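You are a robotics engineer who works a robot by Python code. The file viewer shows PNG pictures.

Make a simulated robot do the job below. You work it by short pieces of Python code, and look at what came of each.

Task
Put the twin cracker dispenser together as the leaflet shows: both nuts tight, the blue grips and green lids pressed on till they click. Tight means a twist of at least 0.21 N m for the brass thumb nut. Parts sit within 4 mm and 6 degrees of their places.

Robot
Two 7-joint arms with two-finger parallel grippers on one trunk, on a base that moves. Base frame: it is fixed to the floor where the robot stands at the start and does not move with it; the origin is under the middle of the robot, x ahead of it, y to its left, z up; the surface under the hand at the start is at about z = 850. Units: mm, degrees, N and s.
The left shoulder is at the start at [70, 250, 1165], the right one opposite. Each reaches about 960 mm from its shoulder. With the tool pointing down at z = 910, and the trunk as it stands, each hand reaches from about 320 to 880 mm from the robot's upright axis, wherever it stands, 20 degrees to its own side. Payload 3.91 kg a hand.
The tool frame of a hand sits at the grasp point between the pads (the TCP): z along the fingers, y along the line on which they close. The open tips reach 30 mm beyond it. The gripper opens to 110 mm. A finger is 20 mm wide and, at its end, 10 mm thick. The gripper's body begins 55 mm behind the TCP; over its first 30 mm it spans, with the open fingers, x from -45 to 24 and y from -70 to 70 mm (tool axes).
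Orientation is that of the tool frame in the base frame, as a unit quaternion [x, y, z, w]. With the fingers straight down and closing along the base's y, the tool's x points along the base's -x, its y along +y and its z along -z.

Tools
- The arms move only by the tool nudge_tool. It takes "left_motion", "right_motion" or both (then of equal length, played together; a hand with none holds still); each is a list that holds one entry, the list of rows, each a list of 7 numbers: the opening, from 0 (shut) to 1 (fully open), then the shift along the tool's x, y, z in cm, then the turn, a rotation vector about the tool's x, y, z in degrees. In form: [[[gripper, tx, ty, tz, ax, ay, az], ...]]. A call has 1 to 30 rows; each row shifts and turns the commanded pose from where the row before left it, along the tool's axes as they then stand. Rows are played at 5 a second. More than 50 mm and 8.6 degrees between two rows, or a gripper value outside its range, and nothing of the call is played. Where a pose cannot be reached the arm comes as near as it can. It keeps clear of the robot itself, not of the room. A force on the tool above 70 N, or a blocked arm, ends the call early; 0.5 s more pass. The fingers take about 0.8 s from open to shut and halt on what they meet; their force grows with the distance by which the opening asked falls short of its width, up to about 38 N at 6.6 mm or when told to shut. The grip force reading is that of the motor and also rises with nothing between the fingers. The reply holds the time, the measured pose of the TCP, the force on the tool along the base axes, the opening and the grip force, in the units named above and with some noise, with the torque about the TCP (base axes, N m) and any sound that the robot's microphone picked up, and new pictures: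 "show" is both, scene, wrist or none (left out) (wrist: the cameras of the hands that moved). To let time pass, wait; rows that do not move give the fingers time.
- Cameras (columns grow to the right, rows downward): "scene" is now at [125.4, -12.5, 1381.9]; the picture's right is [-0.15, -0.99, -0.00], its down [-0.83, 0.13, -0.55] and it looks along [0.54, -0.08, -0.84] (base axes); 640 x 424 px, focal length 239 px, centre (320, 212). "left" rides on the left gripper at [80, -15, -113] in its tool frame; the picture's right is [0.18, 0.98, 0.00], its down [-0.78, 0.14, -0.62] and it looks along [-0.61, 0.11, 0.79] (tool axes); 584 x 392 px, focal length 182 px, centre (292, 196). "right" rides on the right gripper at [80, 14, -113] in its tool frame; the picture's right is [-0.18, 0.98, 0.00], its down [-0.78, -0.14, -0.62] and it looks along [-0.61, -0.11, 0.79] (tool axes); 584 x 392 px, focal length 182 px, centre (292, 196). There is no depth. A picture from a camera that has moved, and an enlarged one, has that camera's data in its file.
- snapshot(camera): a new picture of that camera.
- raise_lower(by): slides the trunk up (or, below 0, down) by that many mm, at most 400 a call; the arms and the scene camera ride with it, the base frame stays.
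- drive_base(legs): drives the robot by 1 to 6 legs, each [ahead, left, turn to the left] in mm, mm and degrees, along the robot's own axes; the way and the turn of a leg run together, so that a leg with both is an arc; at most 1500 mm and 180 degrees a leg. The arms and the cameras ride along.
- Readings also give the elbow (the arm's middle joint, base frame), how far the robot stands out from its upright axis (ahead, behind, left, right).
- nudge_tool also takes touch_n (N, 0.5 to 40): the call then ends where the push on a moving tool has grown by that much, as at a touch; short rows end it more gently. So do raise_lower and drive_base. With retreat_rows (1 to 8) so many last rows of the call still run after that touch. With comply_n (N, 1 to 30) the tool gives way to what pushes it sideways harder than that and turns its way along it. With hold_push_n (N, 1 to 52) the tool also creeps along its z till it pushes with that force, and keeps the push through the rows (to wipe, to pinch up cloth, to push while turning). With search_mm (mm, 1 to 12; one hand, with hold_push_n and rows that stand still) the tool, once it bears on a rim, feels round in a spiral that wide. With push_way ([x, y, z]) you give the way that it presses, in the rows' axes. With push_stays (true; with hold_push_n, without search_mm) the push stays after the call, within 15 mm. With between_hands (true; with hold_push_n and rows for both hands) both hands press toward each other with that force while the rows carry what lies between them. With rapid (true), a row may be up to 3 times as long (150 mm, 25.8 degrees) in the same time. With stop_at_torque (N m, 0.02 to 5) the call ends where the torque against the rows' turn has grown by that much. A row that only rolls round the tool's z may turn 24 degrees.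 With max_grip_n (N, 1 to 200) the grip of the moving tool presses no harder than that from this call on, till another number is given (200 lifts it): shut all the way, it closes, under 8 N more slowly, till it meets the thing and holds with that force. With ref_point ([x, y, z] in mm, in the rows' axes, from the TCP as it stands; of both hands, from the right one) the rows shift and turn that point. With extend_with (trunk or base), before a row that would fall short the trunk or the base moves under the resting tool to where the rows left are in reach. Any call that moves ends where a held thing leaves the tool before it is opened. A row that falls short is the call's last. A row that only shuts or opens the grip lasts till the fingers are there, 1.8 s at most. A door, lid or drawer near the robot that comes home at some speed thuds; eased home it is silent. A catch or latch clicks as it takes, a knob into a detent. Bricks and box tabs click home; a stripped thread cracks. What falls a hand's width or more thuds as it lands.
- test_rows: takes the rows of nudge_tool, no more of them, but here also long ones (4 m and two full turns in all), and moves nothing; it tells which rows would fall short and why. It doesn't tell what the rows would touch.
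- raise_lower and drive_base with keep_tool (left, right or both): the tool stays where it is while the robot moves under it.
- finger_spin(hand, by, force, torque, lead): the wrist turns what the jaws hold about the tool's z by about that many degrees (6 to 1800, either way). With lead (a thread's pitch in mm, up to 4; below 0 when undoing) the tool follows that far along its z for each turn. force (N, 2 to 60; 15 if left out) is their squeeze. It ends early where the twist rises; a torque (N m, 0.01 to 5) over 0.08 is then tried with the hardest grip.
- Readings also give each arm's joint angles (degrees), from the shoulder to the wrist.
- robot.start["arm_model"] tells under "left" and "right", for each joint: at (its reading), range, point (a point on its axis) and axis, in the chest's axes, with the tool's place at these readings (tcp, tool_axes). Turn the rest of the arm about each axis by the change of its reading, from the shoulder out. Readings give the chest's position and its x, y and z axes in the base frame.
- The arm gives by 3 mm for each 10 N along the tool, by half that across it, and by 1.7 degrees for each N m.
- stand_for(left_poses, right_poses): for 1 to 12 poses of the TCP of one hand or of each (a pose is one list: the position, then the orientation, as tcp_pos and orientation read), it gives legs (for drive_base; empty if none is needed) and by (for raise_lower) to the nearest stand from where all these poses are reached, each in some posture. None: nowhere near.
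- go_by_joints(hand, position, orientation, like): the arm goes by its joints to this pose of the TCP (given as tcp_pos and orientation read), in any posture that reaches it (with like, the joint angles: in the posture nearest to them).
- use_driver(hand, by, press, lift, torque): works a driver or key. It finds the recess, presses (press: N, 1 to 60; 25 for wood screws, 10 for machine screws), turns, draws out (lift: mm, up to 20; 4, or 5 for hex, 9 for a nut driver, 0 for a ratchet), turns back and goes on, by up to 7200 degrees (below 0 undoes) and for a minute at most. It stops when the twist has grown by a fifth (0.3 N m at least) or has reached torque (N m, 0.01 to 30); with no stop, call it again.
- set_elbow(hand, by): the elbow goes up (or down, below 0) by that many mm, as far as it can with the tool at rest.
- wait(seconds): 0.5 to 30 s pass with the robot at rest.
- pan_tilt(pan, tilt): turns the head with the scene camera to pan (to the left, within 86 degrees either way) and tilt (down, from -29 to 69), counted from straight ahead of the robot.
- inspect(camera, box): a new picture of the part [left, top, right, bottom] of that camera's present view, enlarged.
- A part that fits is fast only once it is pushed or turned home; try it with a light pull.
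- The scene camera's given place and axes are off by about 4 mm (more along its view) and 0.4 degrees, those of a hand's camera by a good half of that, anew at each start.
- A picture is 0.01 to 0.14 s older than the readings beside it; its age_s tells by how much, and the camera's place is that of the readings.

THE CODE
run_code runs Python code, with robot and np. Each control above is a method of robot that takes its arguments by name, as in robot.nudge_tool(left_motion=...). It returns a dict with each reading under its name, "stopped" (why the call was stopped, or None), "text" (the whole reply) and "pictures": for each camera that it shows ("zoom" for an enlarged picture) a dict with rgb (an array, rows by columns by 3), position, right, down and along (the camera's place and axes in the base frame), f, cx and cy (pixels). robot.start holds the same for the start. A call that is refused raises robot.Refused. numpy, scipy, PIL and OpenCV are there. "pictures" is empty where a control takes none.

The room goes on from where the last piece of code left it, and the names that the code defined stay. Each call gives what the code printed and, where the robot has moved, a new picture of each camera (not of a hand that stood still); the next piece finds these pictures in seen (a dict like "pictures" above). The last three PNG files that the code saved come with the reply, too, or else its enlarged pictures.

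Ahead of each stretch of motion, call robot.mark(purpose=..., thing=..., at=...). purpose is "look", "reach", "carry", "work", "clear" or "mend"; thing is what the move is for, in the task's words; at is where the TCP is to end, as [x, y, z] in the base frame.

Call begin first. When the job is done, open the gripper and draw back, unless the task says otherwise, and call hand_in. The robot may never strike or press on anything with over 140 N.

Request:
begin()

```text
The code runs in /workdir/runs/start0.
time: 0.0
left_tcp_pos: [573.2, 72.5, 1140.1]
left_orientation: [0.0, 1.0, 0.001, 0.001]
left_wrist_force: [0.0, -0.2, 0.5]
left_torque: [-0.02, 0.0, 0.01]
left_gripper_width: 110.0
left_grasp_force: 0.2
left_joint angles: [93.3, 23.8, -69.3, 94.1, -85.3, 111.6, -108.2]
left_elbow: [443.6, 395.3, 1193.9]
right_tcp_pos: [446.5, -367.9, 1118.5]
right_orientation: [0.001, 1.0, 0.0, -0.001]
right_wrist_force: [-0.2, 0.1, 0.0]
right_torque: [-0.02, 0.0, -0.01]
right_gripper_width: 110.0
right_grasp_force: 0.1
right_joint angles: [80.2, 69.6, -53.3, 120.7, -78.4, 115.2, -127.4]
right_elbow: [224.4, -618.3, 1151.0]
trunk travel left (down, up): [-600.0, 340.0]
robot x, y, heading: [-1.6, 5.0, -0.1]
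stands out: [623.0, 290.0, 472.0, 702.0]
chest position: [4.4, -1.7, 1165.5]
chest axes: [[1.0, 0.0, -0.0037], [0.0, 1.0, 0.0011], [0.0037, -0.0011, 1.0]]
head pan, tilt: [-8.8, 56.6]
at 0 s; pictures: scene, right, left
```

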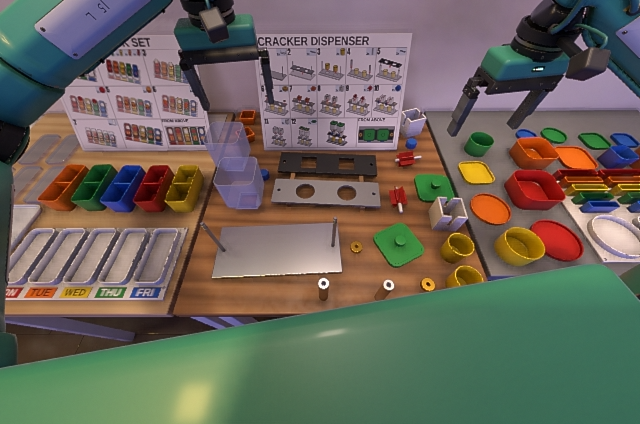

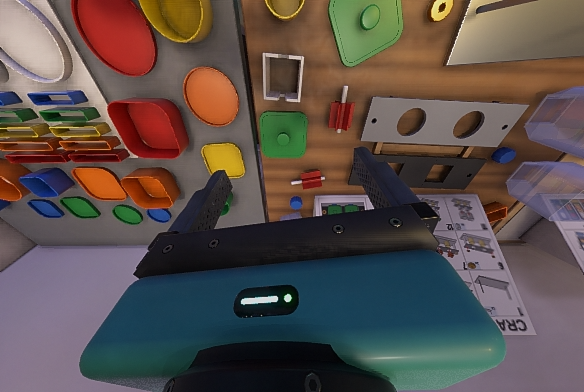

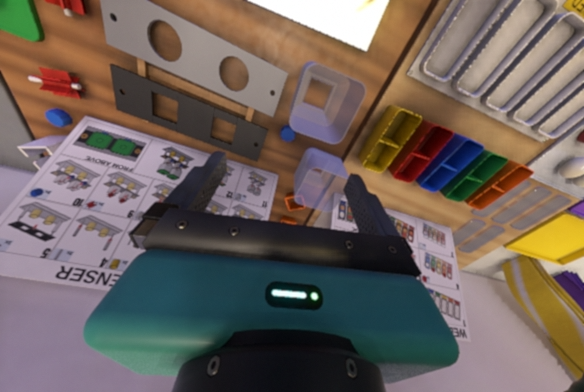

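```python
from PIL import Image
import cv2
print(robot.start.keys())
r=robot.inspect(camera="scene",box=[250,28,420,155])
print(r['text'])
z=r['pictures']['zoom']; print(z['rgb'].shape, {k:v for k,v in z.items() if k!='rgb'})
print({k:v for k,v in robot.start['pictures']['scene'].items() if k!='rgb'})
print(robot.start['arm_model'])
```

```text
dict_keys(['stopped', 'text', 'time', 'left_tcp_pos', 'left_orientation', 'left_wrist_force', 'left_torque', 'left_gripper_width', 'left_grasp_force', 'left_joint angles', 'left_elbow', 'right_tcp_pos', 'right_orientation', 'right_wrist_force', 'right_torque', 'right_gripper_width', 'right_grasp_force', 'right_joint angles', 'right_elbow', 'trunk travel left (down, up)', 'robot x, y, heading', 'stands out', 'chest position', 'chest axes', 'head pan, tilt', 'pictures', 'arm_model'])
3.34 times; it has an f, cx and cy of its own
(424, 640, 3) {'position': array([ 125.4,  -12.5, 1381.9]), 'right': array([-1.525e-01, -9.883e-01, -6.000e-04]), 'down': array([-0.8267,  0.1279, -0.5479]), 'along': array([ 0.5415, -0.0831, -0.8366]), 'f': 797.7, 'cx': 269.9, 'cy': 614.3, 'age_s': 0.028}
{'position': array([ 125.4,  -12.5, 1381.9]), 'right': array([-1.525e-01, -9.883e-01, -6.000e-04]), 'down': array([-0.8267,  0.1279, -0.5479]), 'along': array([ 0.5415, -0.0831, -0.8366]), 'f': 238.9, 'cx': 320.0, 'cy': 212.0, 'age_s': 0.028}
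{'left': {'at': [93.28, 23.76, -69.31, 94.14, -85.31, 111.65, -108.16], 'range': [[-66.0, 170.0], [-23.0, 147.0], [-147.0, 147.0], [2.0, 144.0], [-164.0, 164.0], [-115.0, 115.0], [-172.0, 172.0]], 'point': [[65.7, 175.7, 0.4], [65.7, 251.3, 0.3], [175.3, 299.7, 6.9], [438.2, 395.4, 30.0], [491.0, 297.7, 75.6], [563.4, 75.6, 169.1], [563.8, 75.5, 114.1]], 'axis': [[0.0, -1.0, 0.0011], [-0.0609, 0.0011, 0.9981], [-0.9136, -0.4029, -0.0553], [0.1991, -0.3245, -0.9247], [-0.2877, 0.8827, -0.3716], [0.9499, 0.3123, 0.0065], [-0.0071, 0.0008, 1.0]], 'slides': [False, False, False, False, False, False, False], 'tcp': [564.7, 75.4, -20.9], 'tool_axes': [[-1.0, -0.0007, -0.0071], [-0.0007, 1.0, -0.0008], [0.0071, -0.0008, -1.0]]}, 'right': {'at': [80.23, 69.59, -53.34, 120.75, -78.36, 115.15, -127.37], 'range': [[-66.0, 170.0], [-23.0, 147.0], [-147.0, 147.0], [2.0, 144.0], [-164.0, 164.0], [-115.0, 115.0], [-172.0, 172.0]], 'point': [[65.7, -173.1, 0.8], [65.7, -248.7, 0.9], [106.9, -361.2, -6.0], [220.0, -618.0, -12.6], [299.3, -546.0, 41.8], [436.8, -364.8, 149.3], [437.1, -364.9, 94.4]], 'axis': [[0.0, -1.0, 0.0011], [-0.166, -0.0011, -0.9861], [0.3439, -0.9373, -0.0568], [-0.4186, -0.2072, 0.8842], [0.5465, 0.7201, 0.4275], [-0.7948, 0.6068, -0.0059], [0.0064, -0.0014, -1.0]], 'slides': [False, False, False, False, False, False, False], 'tcp': [438.0, -365.1, -40.6], 'tool_axes': [[-1.0, -0.0002, -0.0064], [-0.0002, 1.0, -0.0014], [0.0064, -0.0014, -1.0]]}}
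at 0 s; pictures: 002_zoom.png
```

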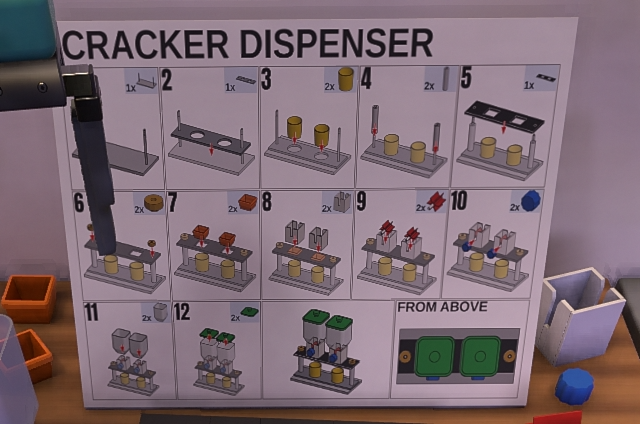

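```python
def zoom(cam,box,name,scale=2):
    r=robot.inspect(camera=cam,box=box)
    z=r['pictures']['zoom']
    im=Image.fromarray(z['rgb'])
    if scale!=1: im=im.resize((int(im.width*scale),int(im.height*scale)),Image.LANCZOS)
    im.save(name)
    return z
zoom("scene",[262,44,342,97],'a.png')
zoom("scene",[330,44,410,97],'b.png')
zoom("scene",[262,82,342,135],'c.png')
```

```text
at 0 s; pictures: a.png, b.png, c.png
```

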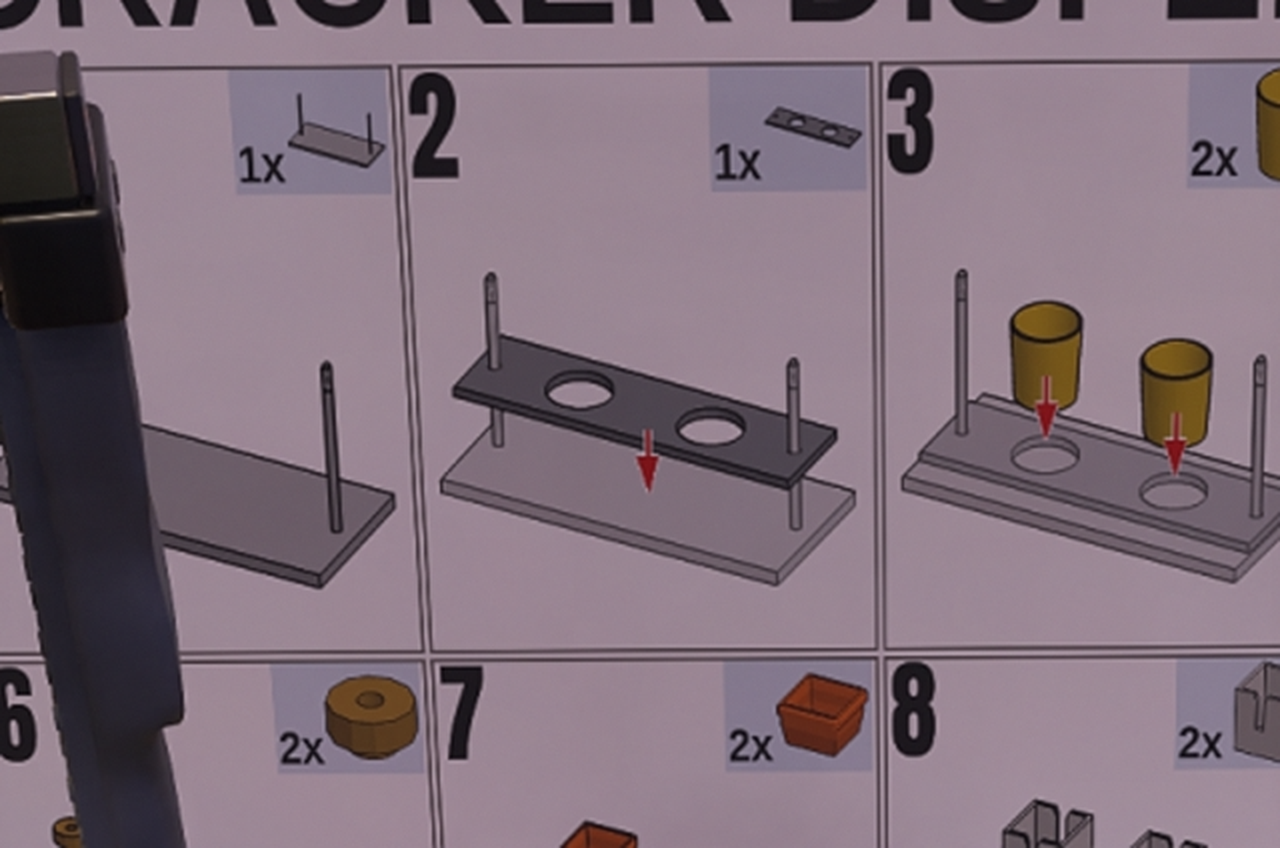

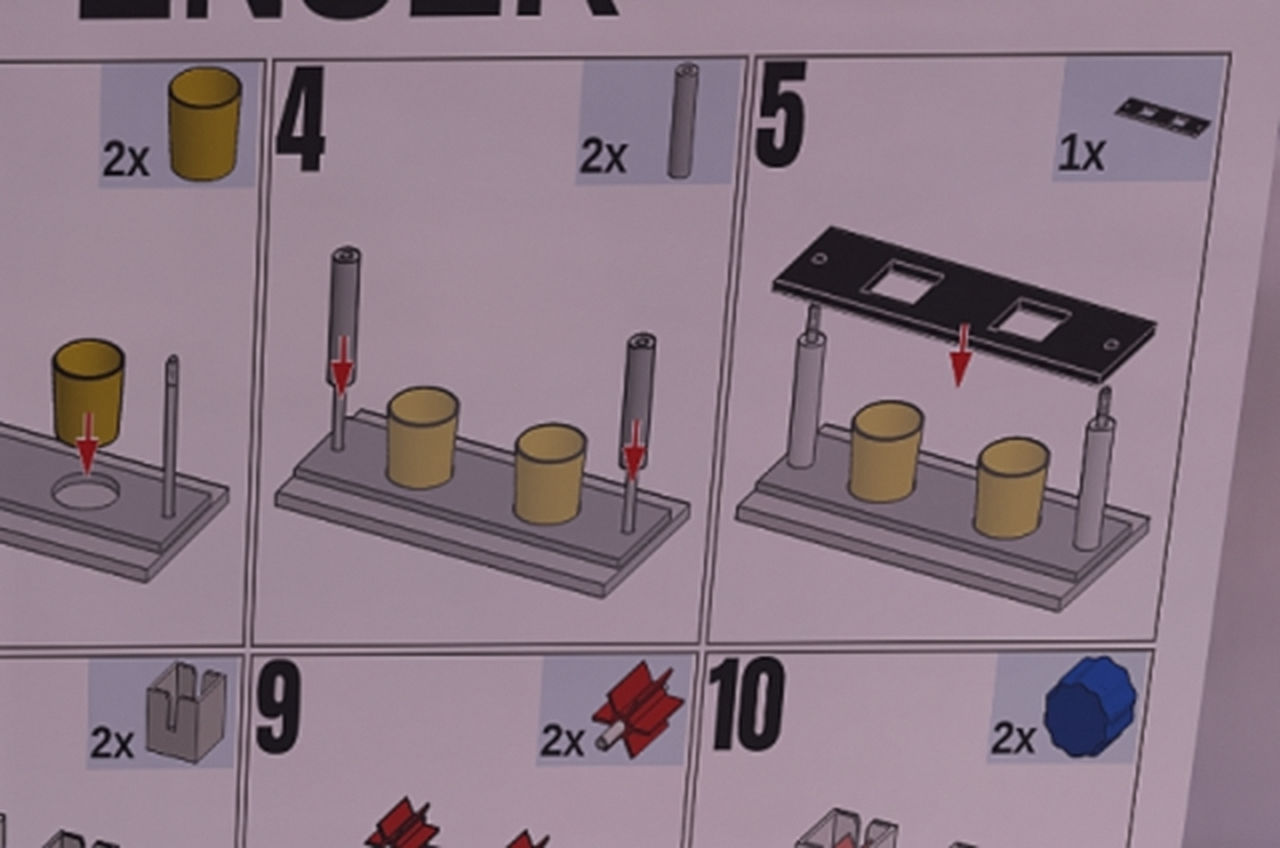

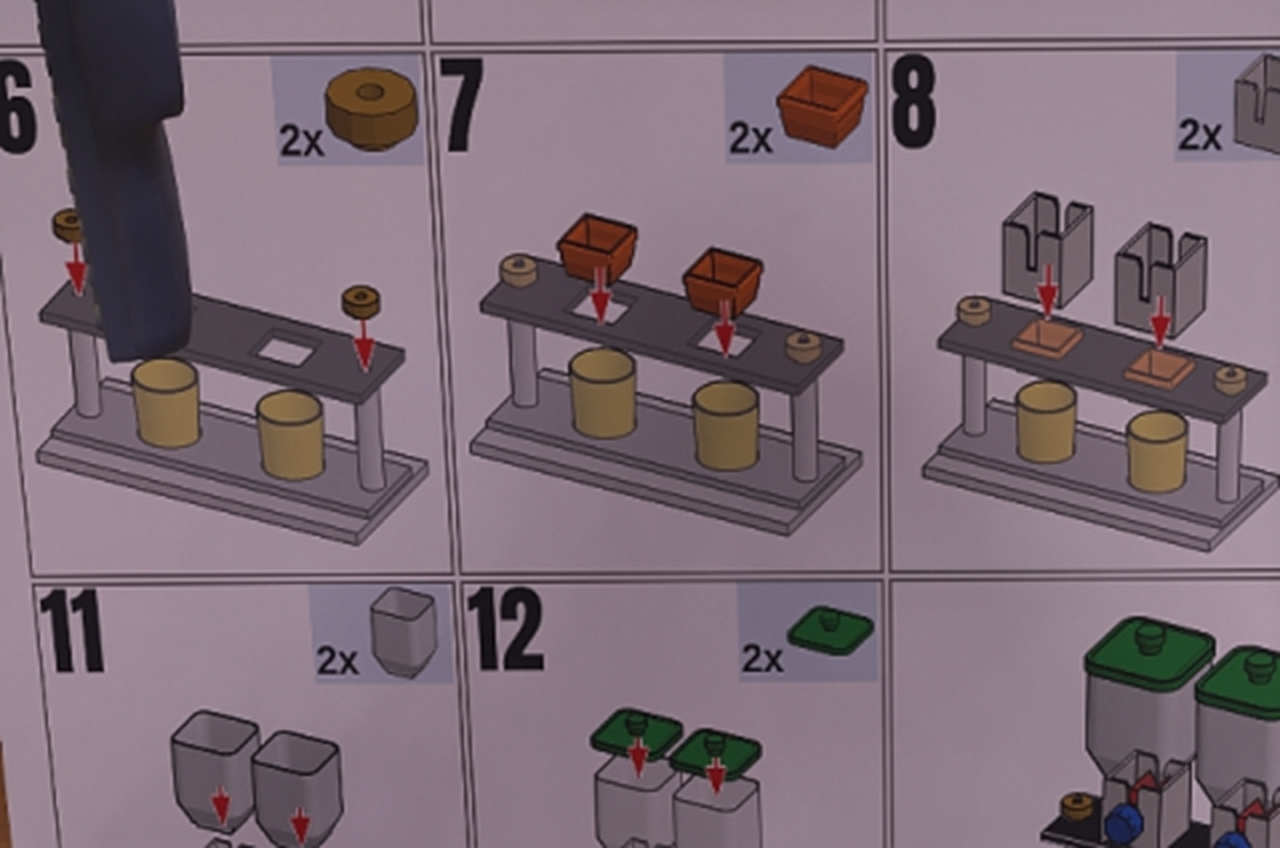

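```python
zoom("scene",[335,80,405,120],'a.png')
zoom("scene",[268,112,338,152],'b.png')
zoom("scene",[325,112,395,152],'c.png')
```

```text
at 0 s; pictures: a.png, b.png, c.png
```

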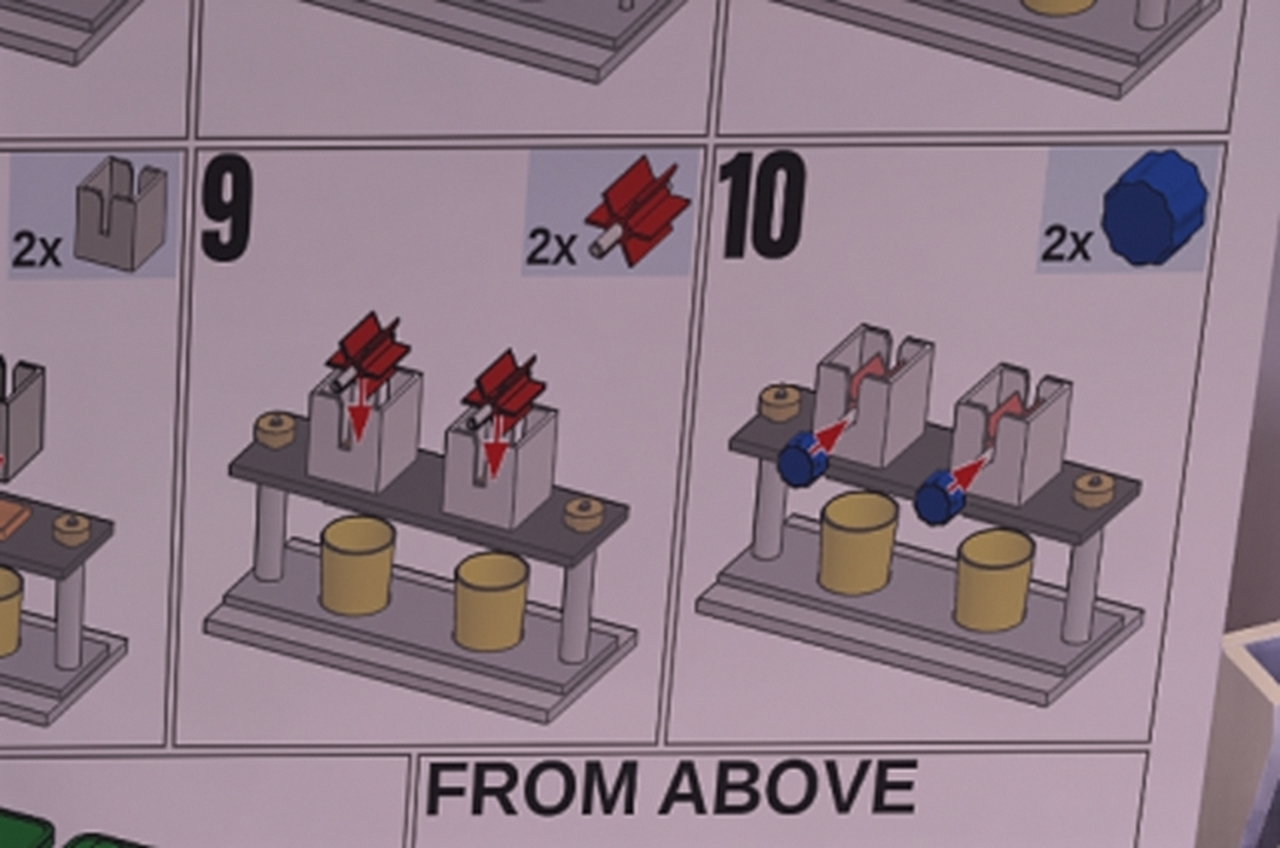

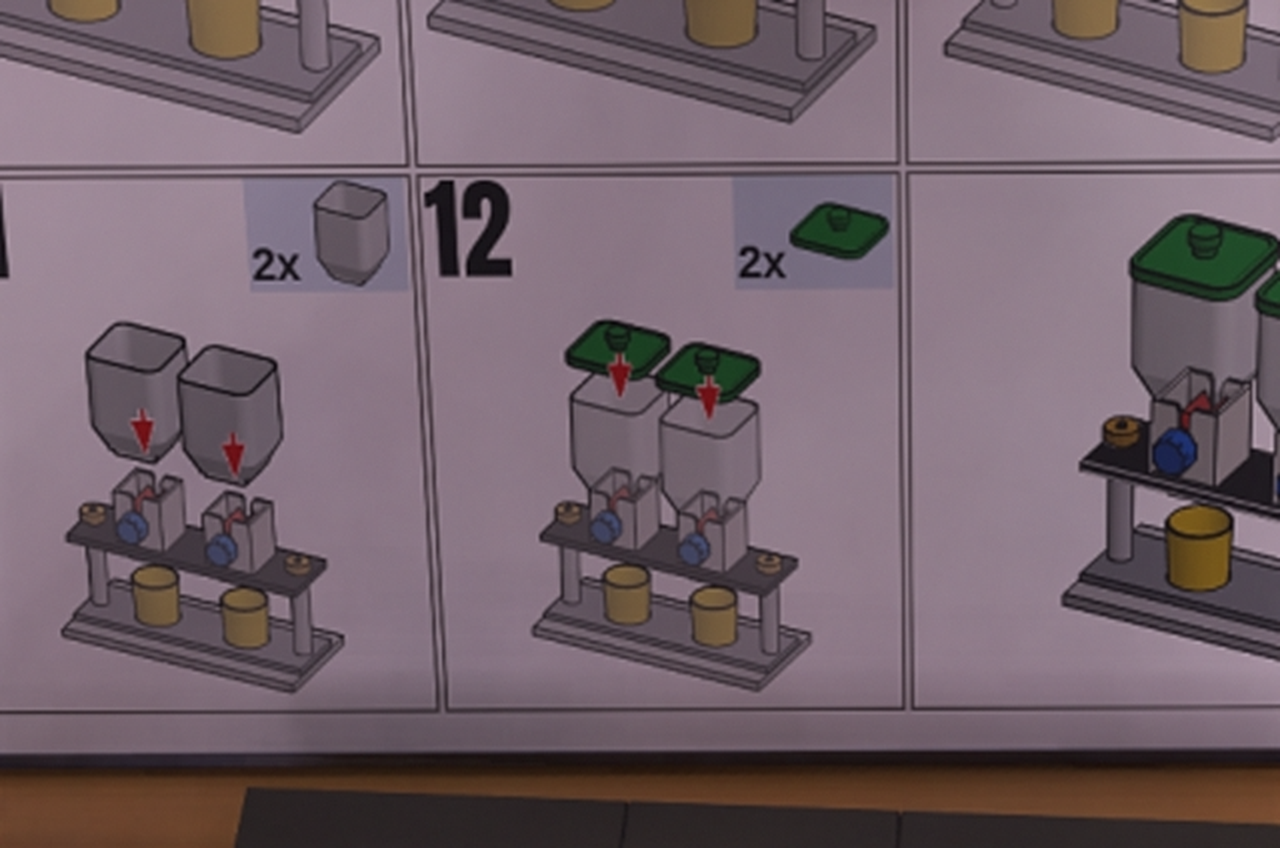

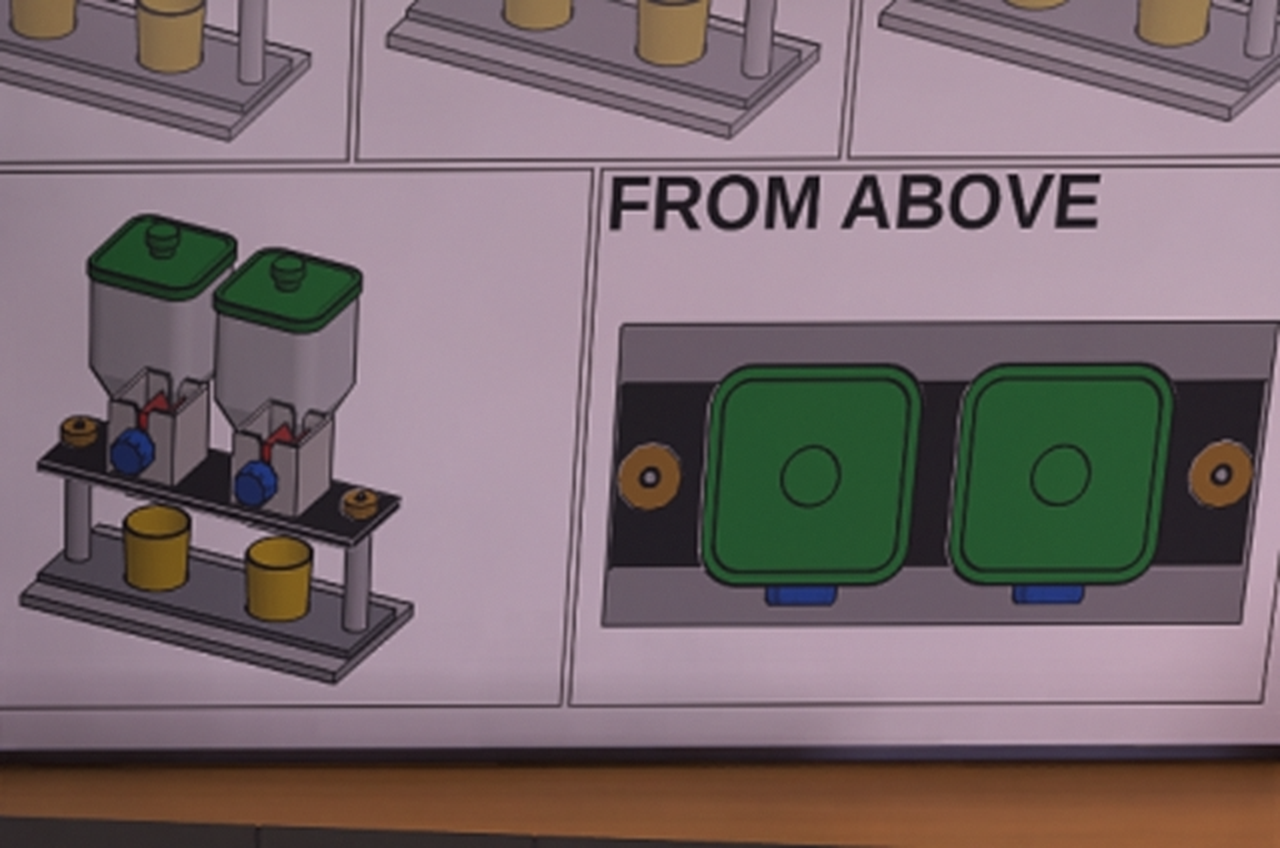

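```python
Z={}
Z['base']=zoom("scene",[190,195,360,308],'a.png')
Z['mid']=zoom("scene",[255,130,405,230],'b.png')
Z['right']=zoom("scene",[340,190,500,296],'c.png')
```

```text
at 0 s; pictures: a.png, b.png, c.png
```

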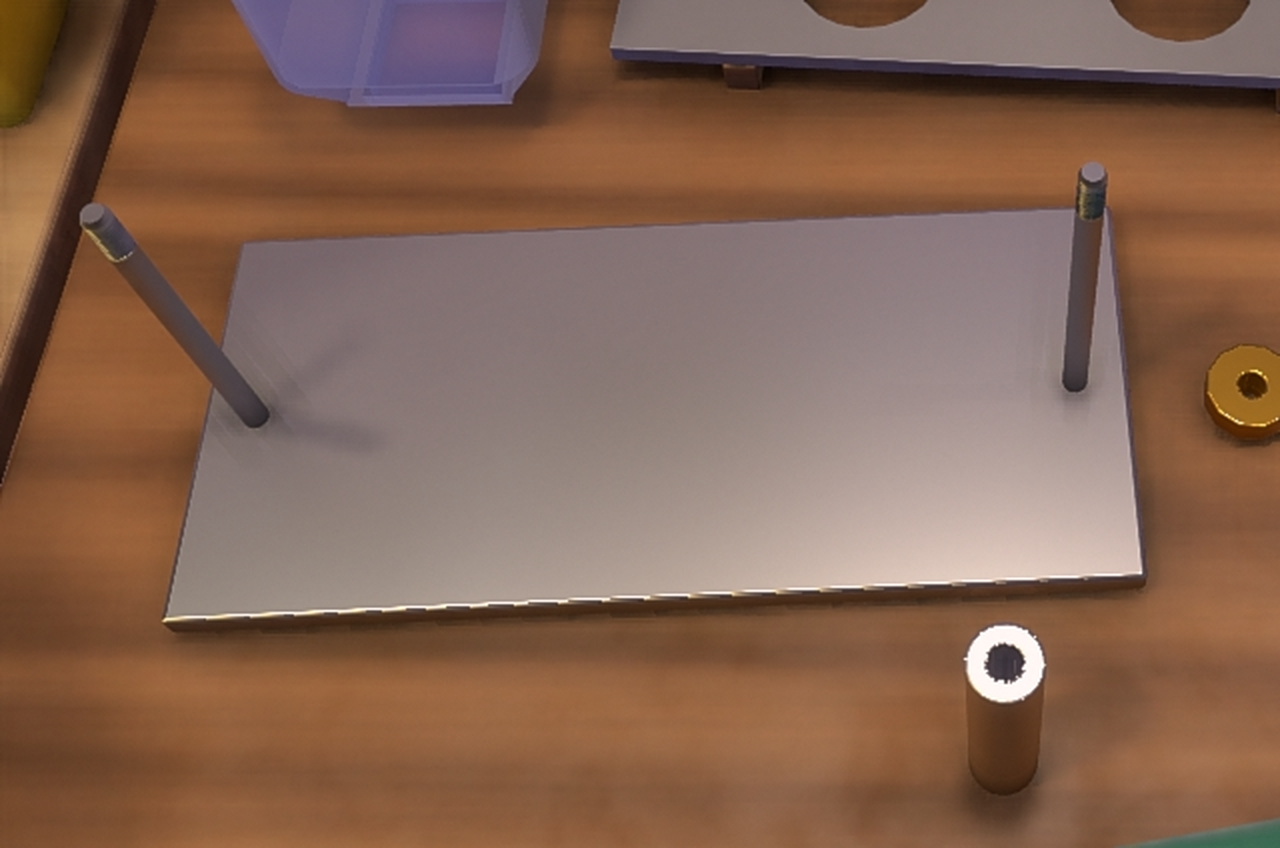

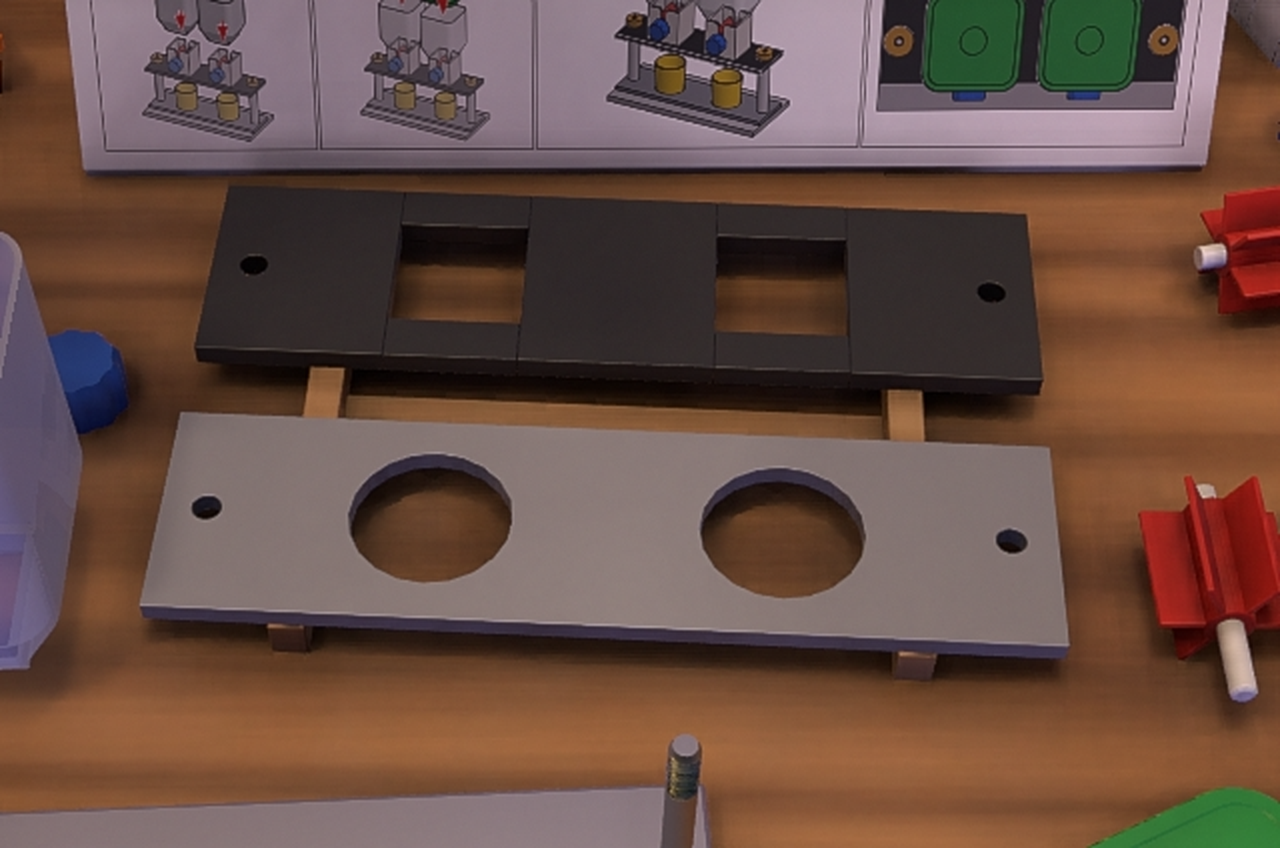

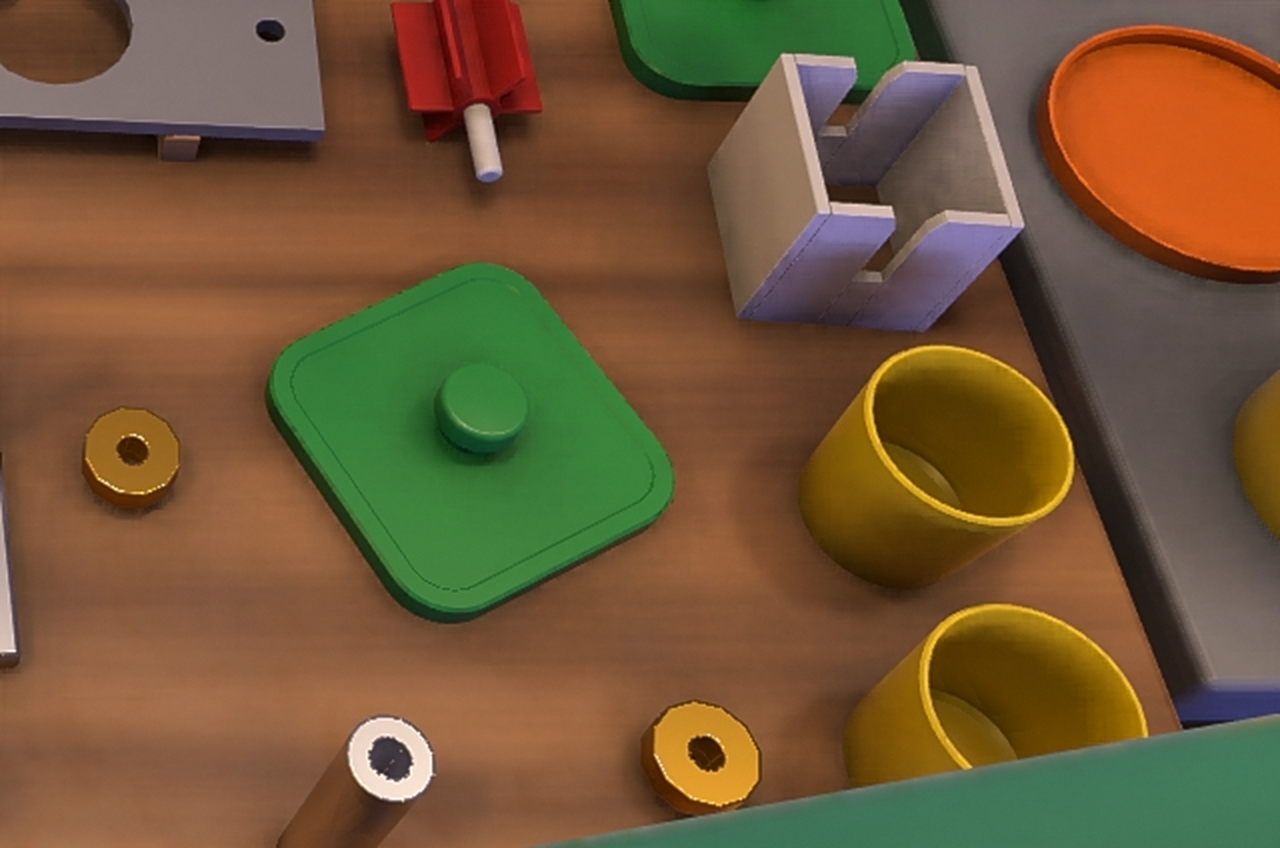

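```python
Z['left']=zoom("scene",[170,100,335,210],'a.png')
Z['rb']=zoom("scene",[350,100,500,200],'b.png')
Z['front']=zoom("scene",[300,235,450,335],'c.png')
```

```text
at 0 s; pictures: a.png, b.png, c.png
```

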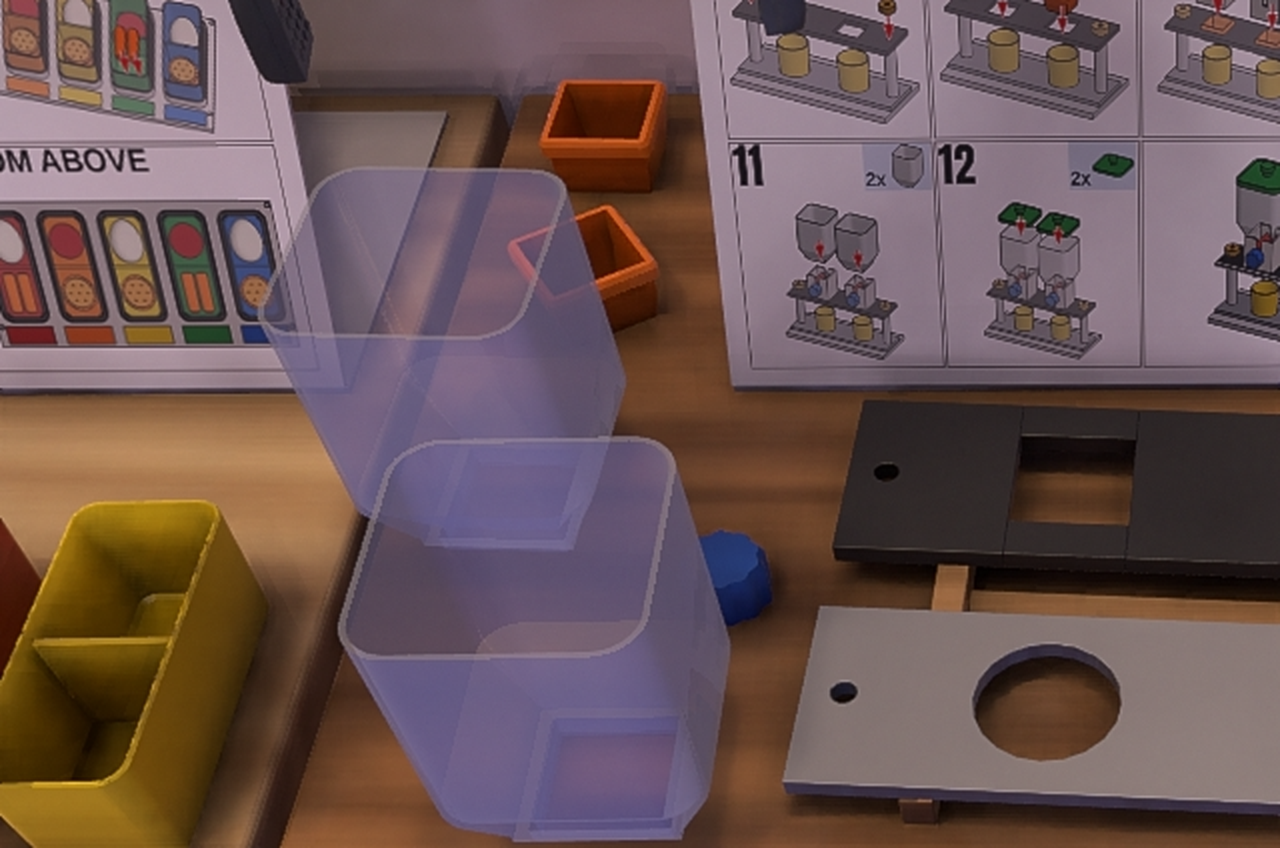

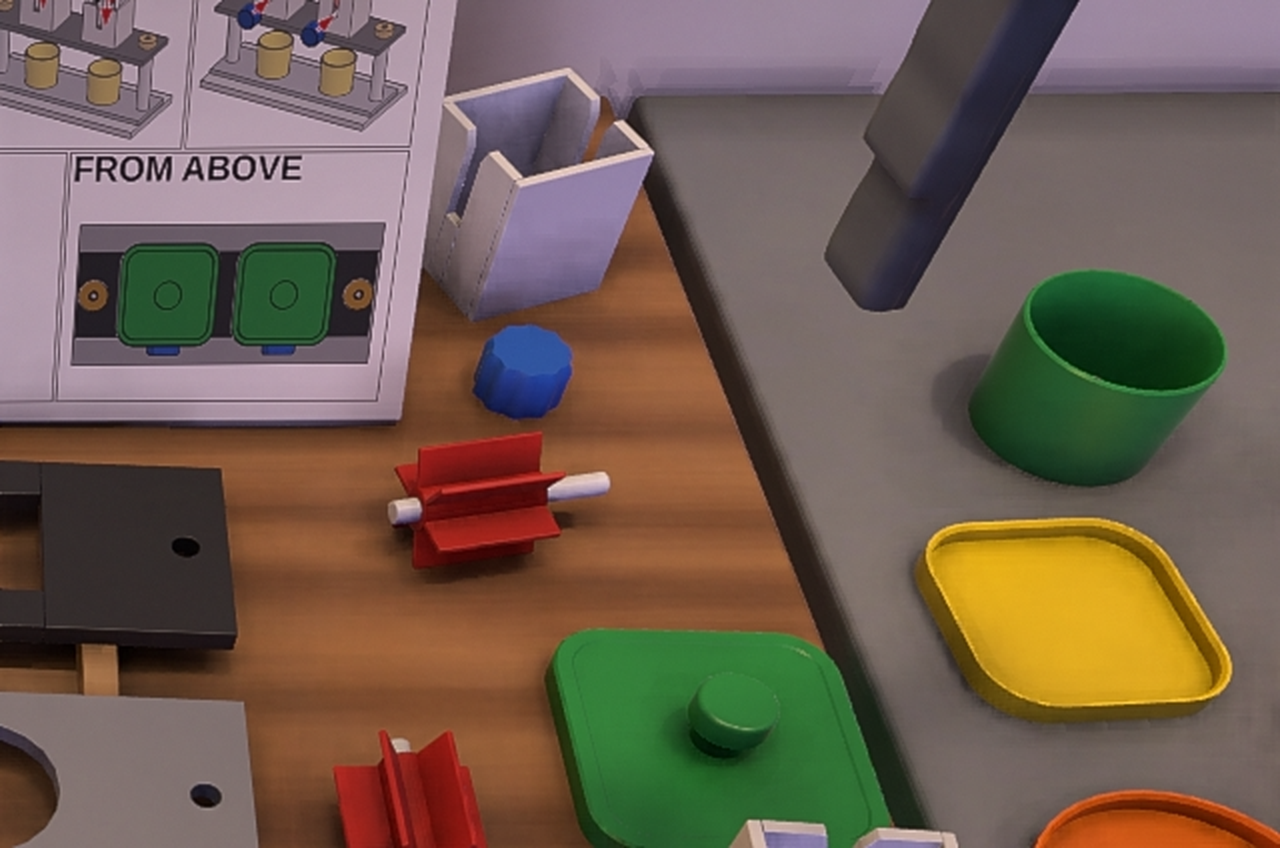

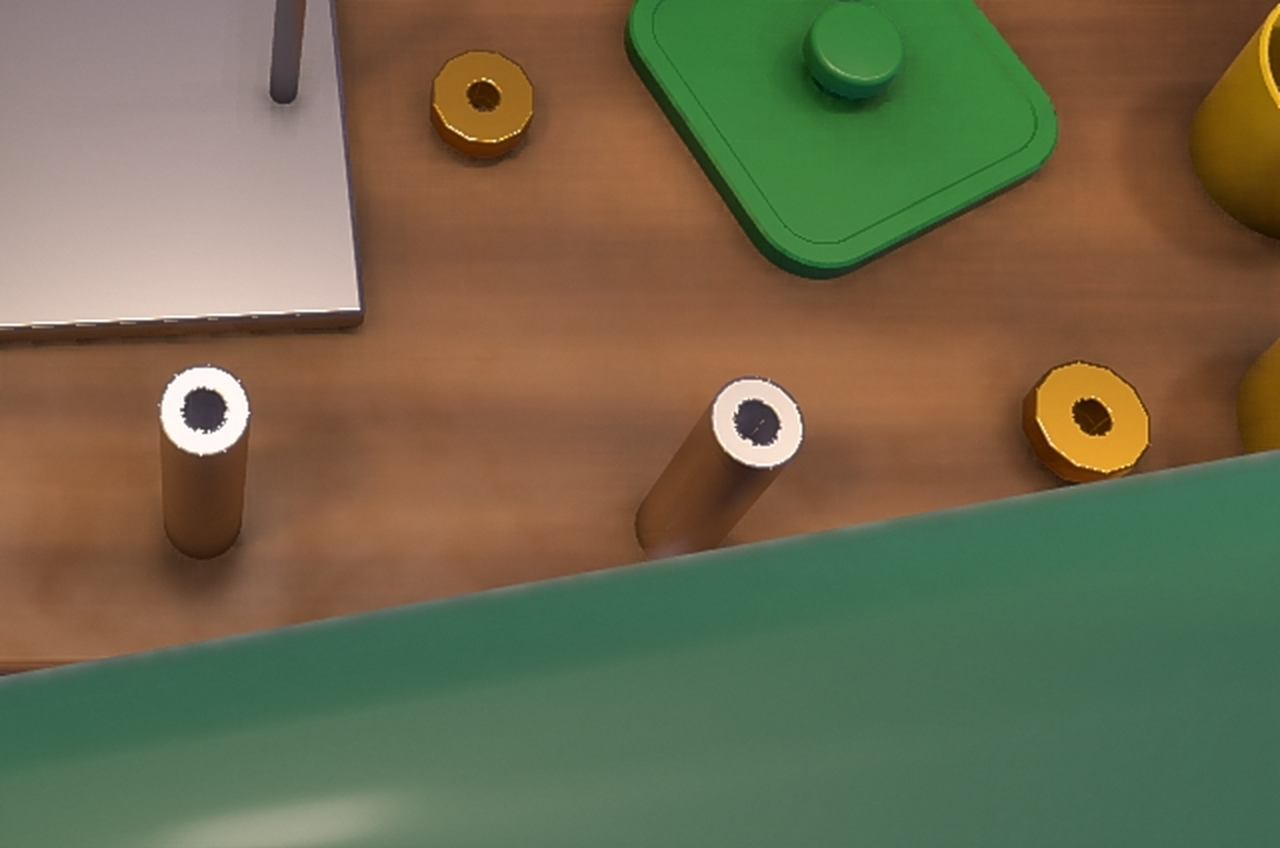

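```python
from scipy.spatial.transform import Rotation as Rot
from scipy.optimize import least_squares
np.set_printoptions(precision=2,suppress=True,linewidth=150)
def ray(c,u,v,s=2):
    # u,v in saved picture (scale s)
    u=u/s; v=v/s
    d=np.array(c['along'])+(u-c['cx'])/c['f']*np.array(c['right'])+(v-c['cy'])/c['f']*np.array(c['down'])
    return np.array(c['position'],float),d/np.linalg.norm(d)
def onz(c,u,v,z,s=2):
    o,d=ray(c,u,v,s); return o+d*(z-o[2])/d[2]
def proj(c,P,s=2):
    P=np.atleast_2d(P)-np.array(c['position'])
    a=P@np.array(c['along'])
    return np.squeeze(np.stack([(P@np.array(c['right']))/a*c['f']+c['cx'],(P@np.array(c['down']))/a*c['f']+c['cy']],-1)*s)
def tri(rays):
    A=np.zeros((3,3));b=np.zeros(3)
    for o,d in rays:
        M=np.eye(3)-np.outer(d,d);A+=M;b+=M@o
    P=np.linalg.solve(A,b)
    return P,[round(float(np.linalg.norm(np.cross(P-o,d))),2) for o,d in rays]
Z['R1']=zoom("right",[350,80,540,205],'a.png')
Z['R2']=zoom("right",[240,40,390,225],'b.png')
Z['L1']=zoom("left",[90,0,310,165],'c.png')
for k in ['R1','R2','L1']: print(Z[k]['rgb'].shape,{a:b for a,b in Z[k].items() if a!='rgb'})
```

```text
(392, 584, 3) {'position': array([ 365.5, -353.8, 1232.6]), 'right': array([0.18, 0.98, 0.  ]), 'down': array([ 0.78, -0.14,  0.62]), 'along': array([ 0.61, -0.11, -0.79]), 'f': 557.9, 'cx': -178.3, 'cy': 360.4, 'age_s': 0.049}
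(392, 584, 3) {'position': array([ 365.5, -353.8, 1232.6]), 'right': array([0.18, 0.98, 0.  ]), 'down': array([ 0.78, -0.14,  0.62]), 'along': array([ 0.61, -0.11, -0.79]), 'f': 384.6, 'cx': 243.3, 'cy': 330.6, 'age_s': 0.049}
(392, 584, 3) {'position': array([ 492.7,   57.8, 1252. ]), 'right': array([-0.18,  0.98,  0.  ]), 'down': array([0.78, 0.14, 0.62]), 'along': array([ 0.61,  0.11, -0.79]), 'f': 431.2, 'cx': 510.6, 'cy': 465.6, 'age_s': 0.039}
at 0 s; pictures: a.png, b.png, c.png
```

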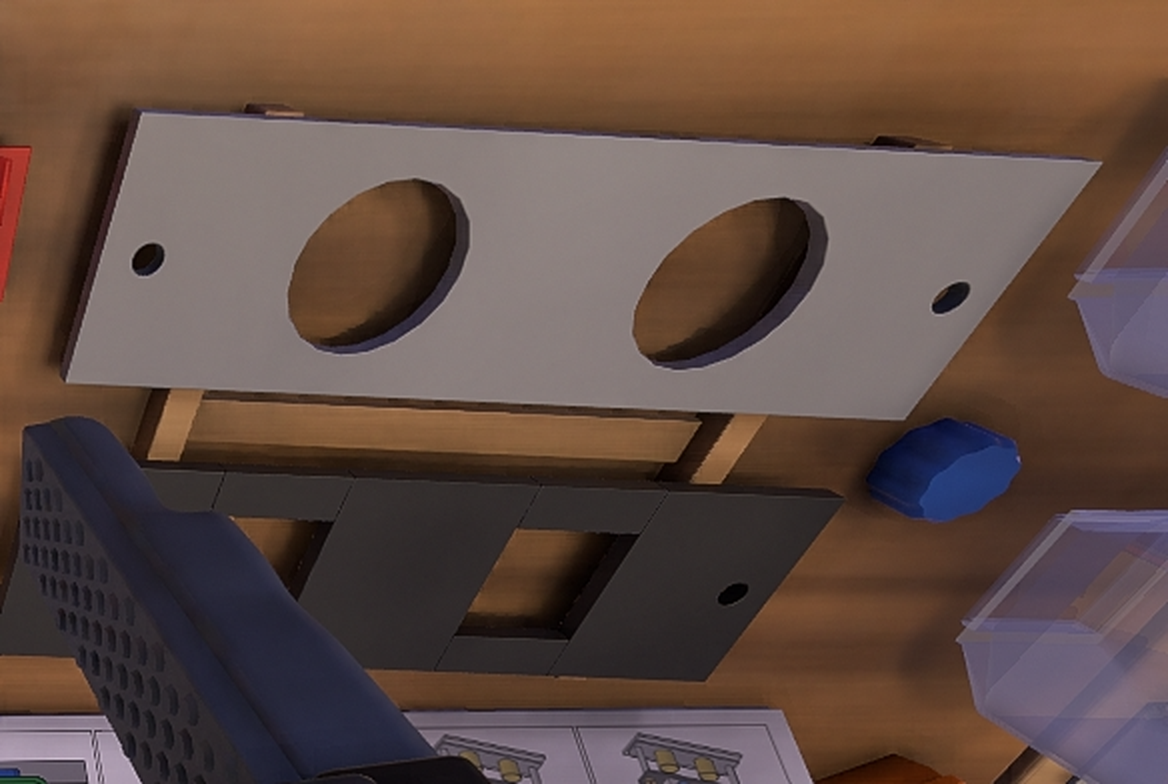

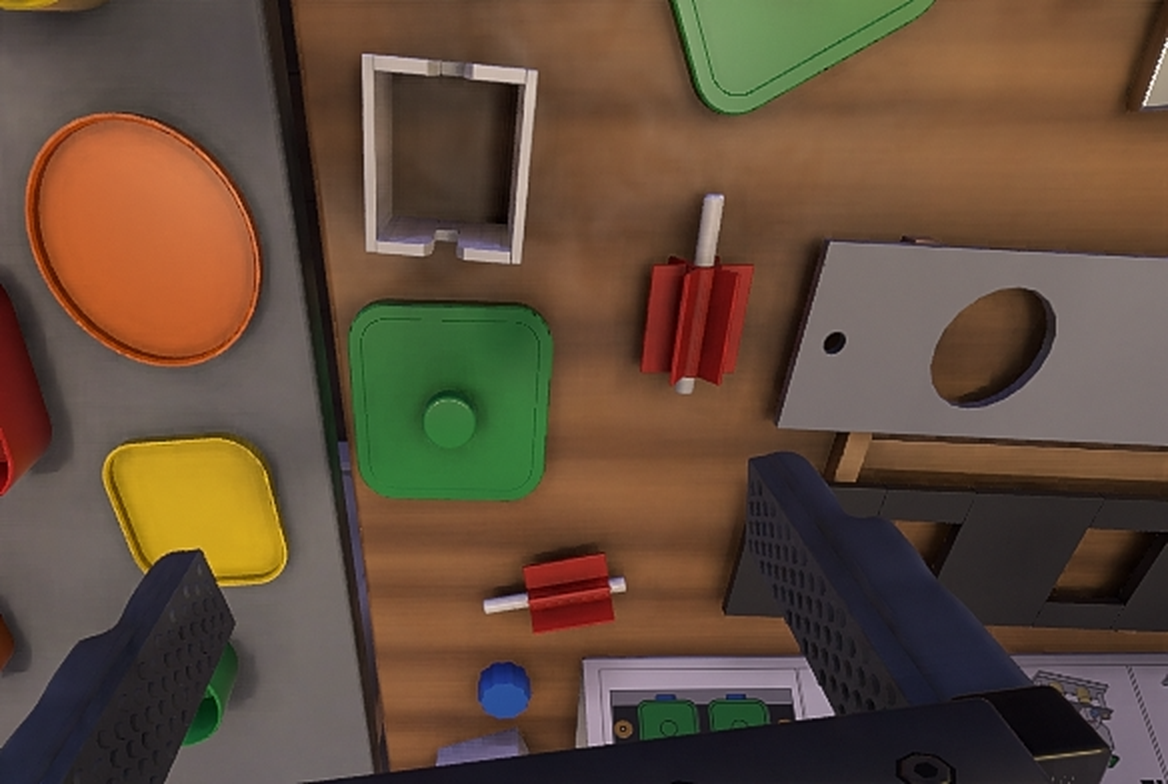

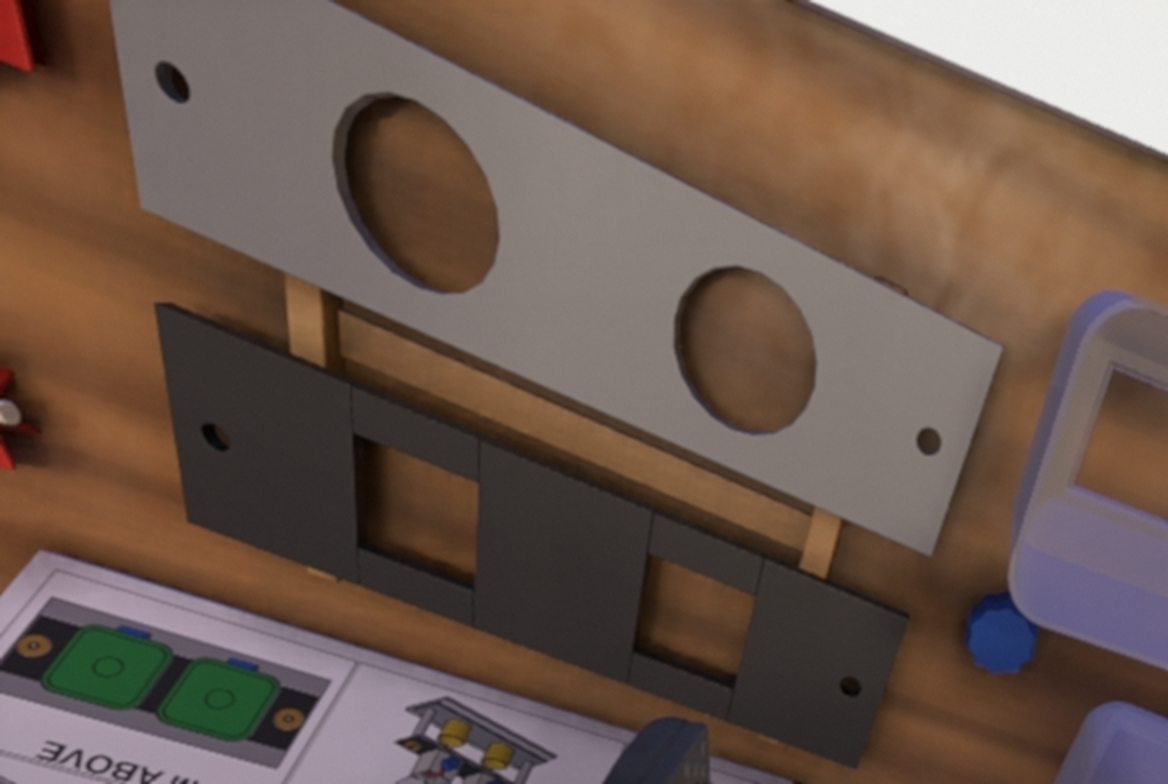

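```python
obs={
'g_lh':{'mid':(206.5,507),'R1':(951,297),'L1':(929,441)},
'g_rh':{'mid':(1011.5,541),'R1':(148,259),'L1':(172,82)},
'g_nl':{'mid':(141,604),'R1':(1102,162),'L1':(1002,347)},
'g_fl':{'mid':(180,412),'R1':(906,419),'L1':(932,555)},
'g_fr':{'mid':(1049,447),'R1':(67,381),'L1':(142,207)},
'g_nr':{'mid':(1069,646),'R1':(141,112)},
'b_lh':{'mid':(254,264),'R1':(733,594),'L1':(850,686)},
'b_rh':{'mid':(991,292),'L1':(216,437)},
'b_nl':{'mid':(196,347),'R1':(844,497),'L1':(908,617)},
'b_fl':{'mid':(230,186),'R1':(706,681),'L1':(858,767)},
'b_fr':{'mid':(1026,214),'L1':(189,521)},
'b_nr':{'mid':(1042,381),'L1':(156,305)},
}
PT={}
for k,o in obs.items():
    PT[k],e=tri([ray(Z[c],*uv) for c,uv in o.items()])
    print(k,PT[k],e, [tri([ray(Z[c],*uv) for c,uv in o.items() if c!=x])[0] for x in o] if len(o)==3 else '')
Z['R3']=zoom("right",[420,0,584,110],'a.png')
Z['L2']=zoom("left",[260,50,390,240],'b.png')
Z['R4']=zoom("right",[250,0,420,114],'c.png')
```

```text
g_lh [551.68  35.64 867.25] [3.3, 2.09, 4.36] [array([551.99,  33.86, 871.21]), array([555.86,  34.93, 858.4 ]), array([549.84,  37.18, 867.05])]
g_rh [ 495.57 -216.53  866.5 ] [0.69, 2.04, 2.29] [array([ 495.79, -216.16,  866.72]), array([ 497.63, -218.76,  863.48]), array([ 493.27, -216.26,  868.53])]
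g_nl [516.16  58.62 867.01] [3.22, 2.57, 4.55] [array([516.79,  56.81, 871.09]), array([520.03,  58.28, 857.43]), array([513.72,  59.74, 867.71])]
g_fl [593.6   41.77 867.76] [3.62, 1.85, 4.23] [array([593.57,  39.78, 872.  ]), array([598.64,  41.27, 858.34]), array([592.3 ,  43.6 , 866.94])]
g_fr [ 531.22 -239.41  866.64] [0.58, 1.82, 1.93] [array([ 531.38, -239.08,  866.67]), array([ 533.18, -241.41,  864.25]), array([ 528.99, -239.13,  868.54])]
g_nr [ 450.57 -222.35  869.25] [0.42, 0.42] 
b_lh [657.28  11.55 869.3 ] [3.96, 1.32, 3.92] [array([656.72,   9.44, 873.42]), array([661.95,  10.77, 861.9 ]), array([657.71,  14.06, 866.94])]
b_rh [ 603.03 -240.79  866.67] [0.92, 0.92] 
b_nl [621.33  34.45 868.47] [3.59, 1.49, 3.93] [array([621.03,  32.38, 872.53]), array([626.13,  33.93, 860.19]), array([620.82,  36.58, 866.98])]
b_fl [698.6   17.46 869.25] [4.18, 1.84, 3.33] [array([697.78,  15.37, 873.53]), array([703.78,  16.87, 861.33]), array([699.73,  19.92, 866.74])]
b_fr [ 637.84 -263.17  867.3 ] [0.77, 0.77] 
b_nr [ 561.92 -247.64  864.54] [0.88, 0.88]
at 0 s; pictures: a.png, b.png, c.png
```

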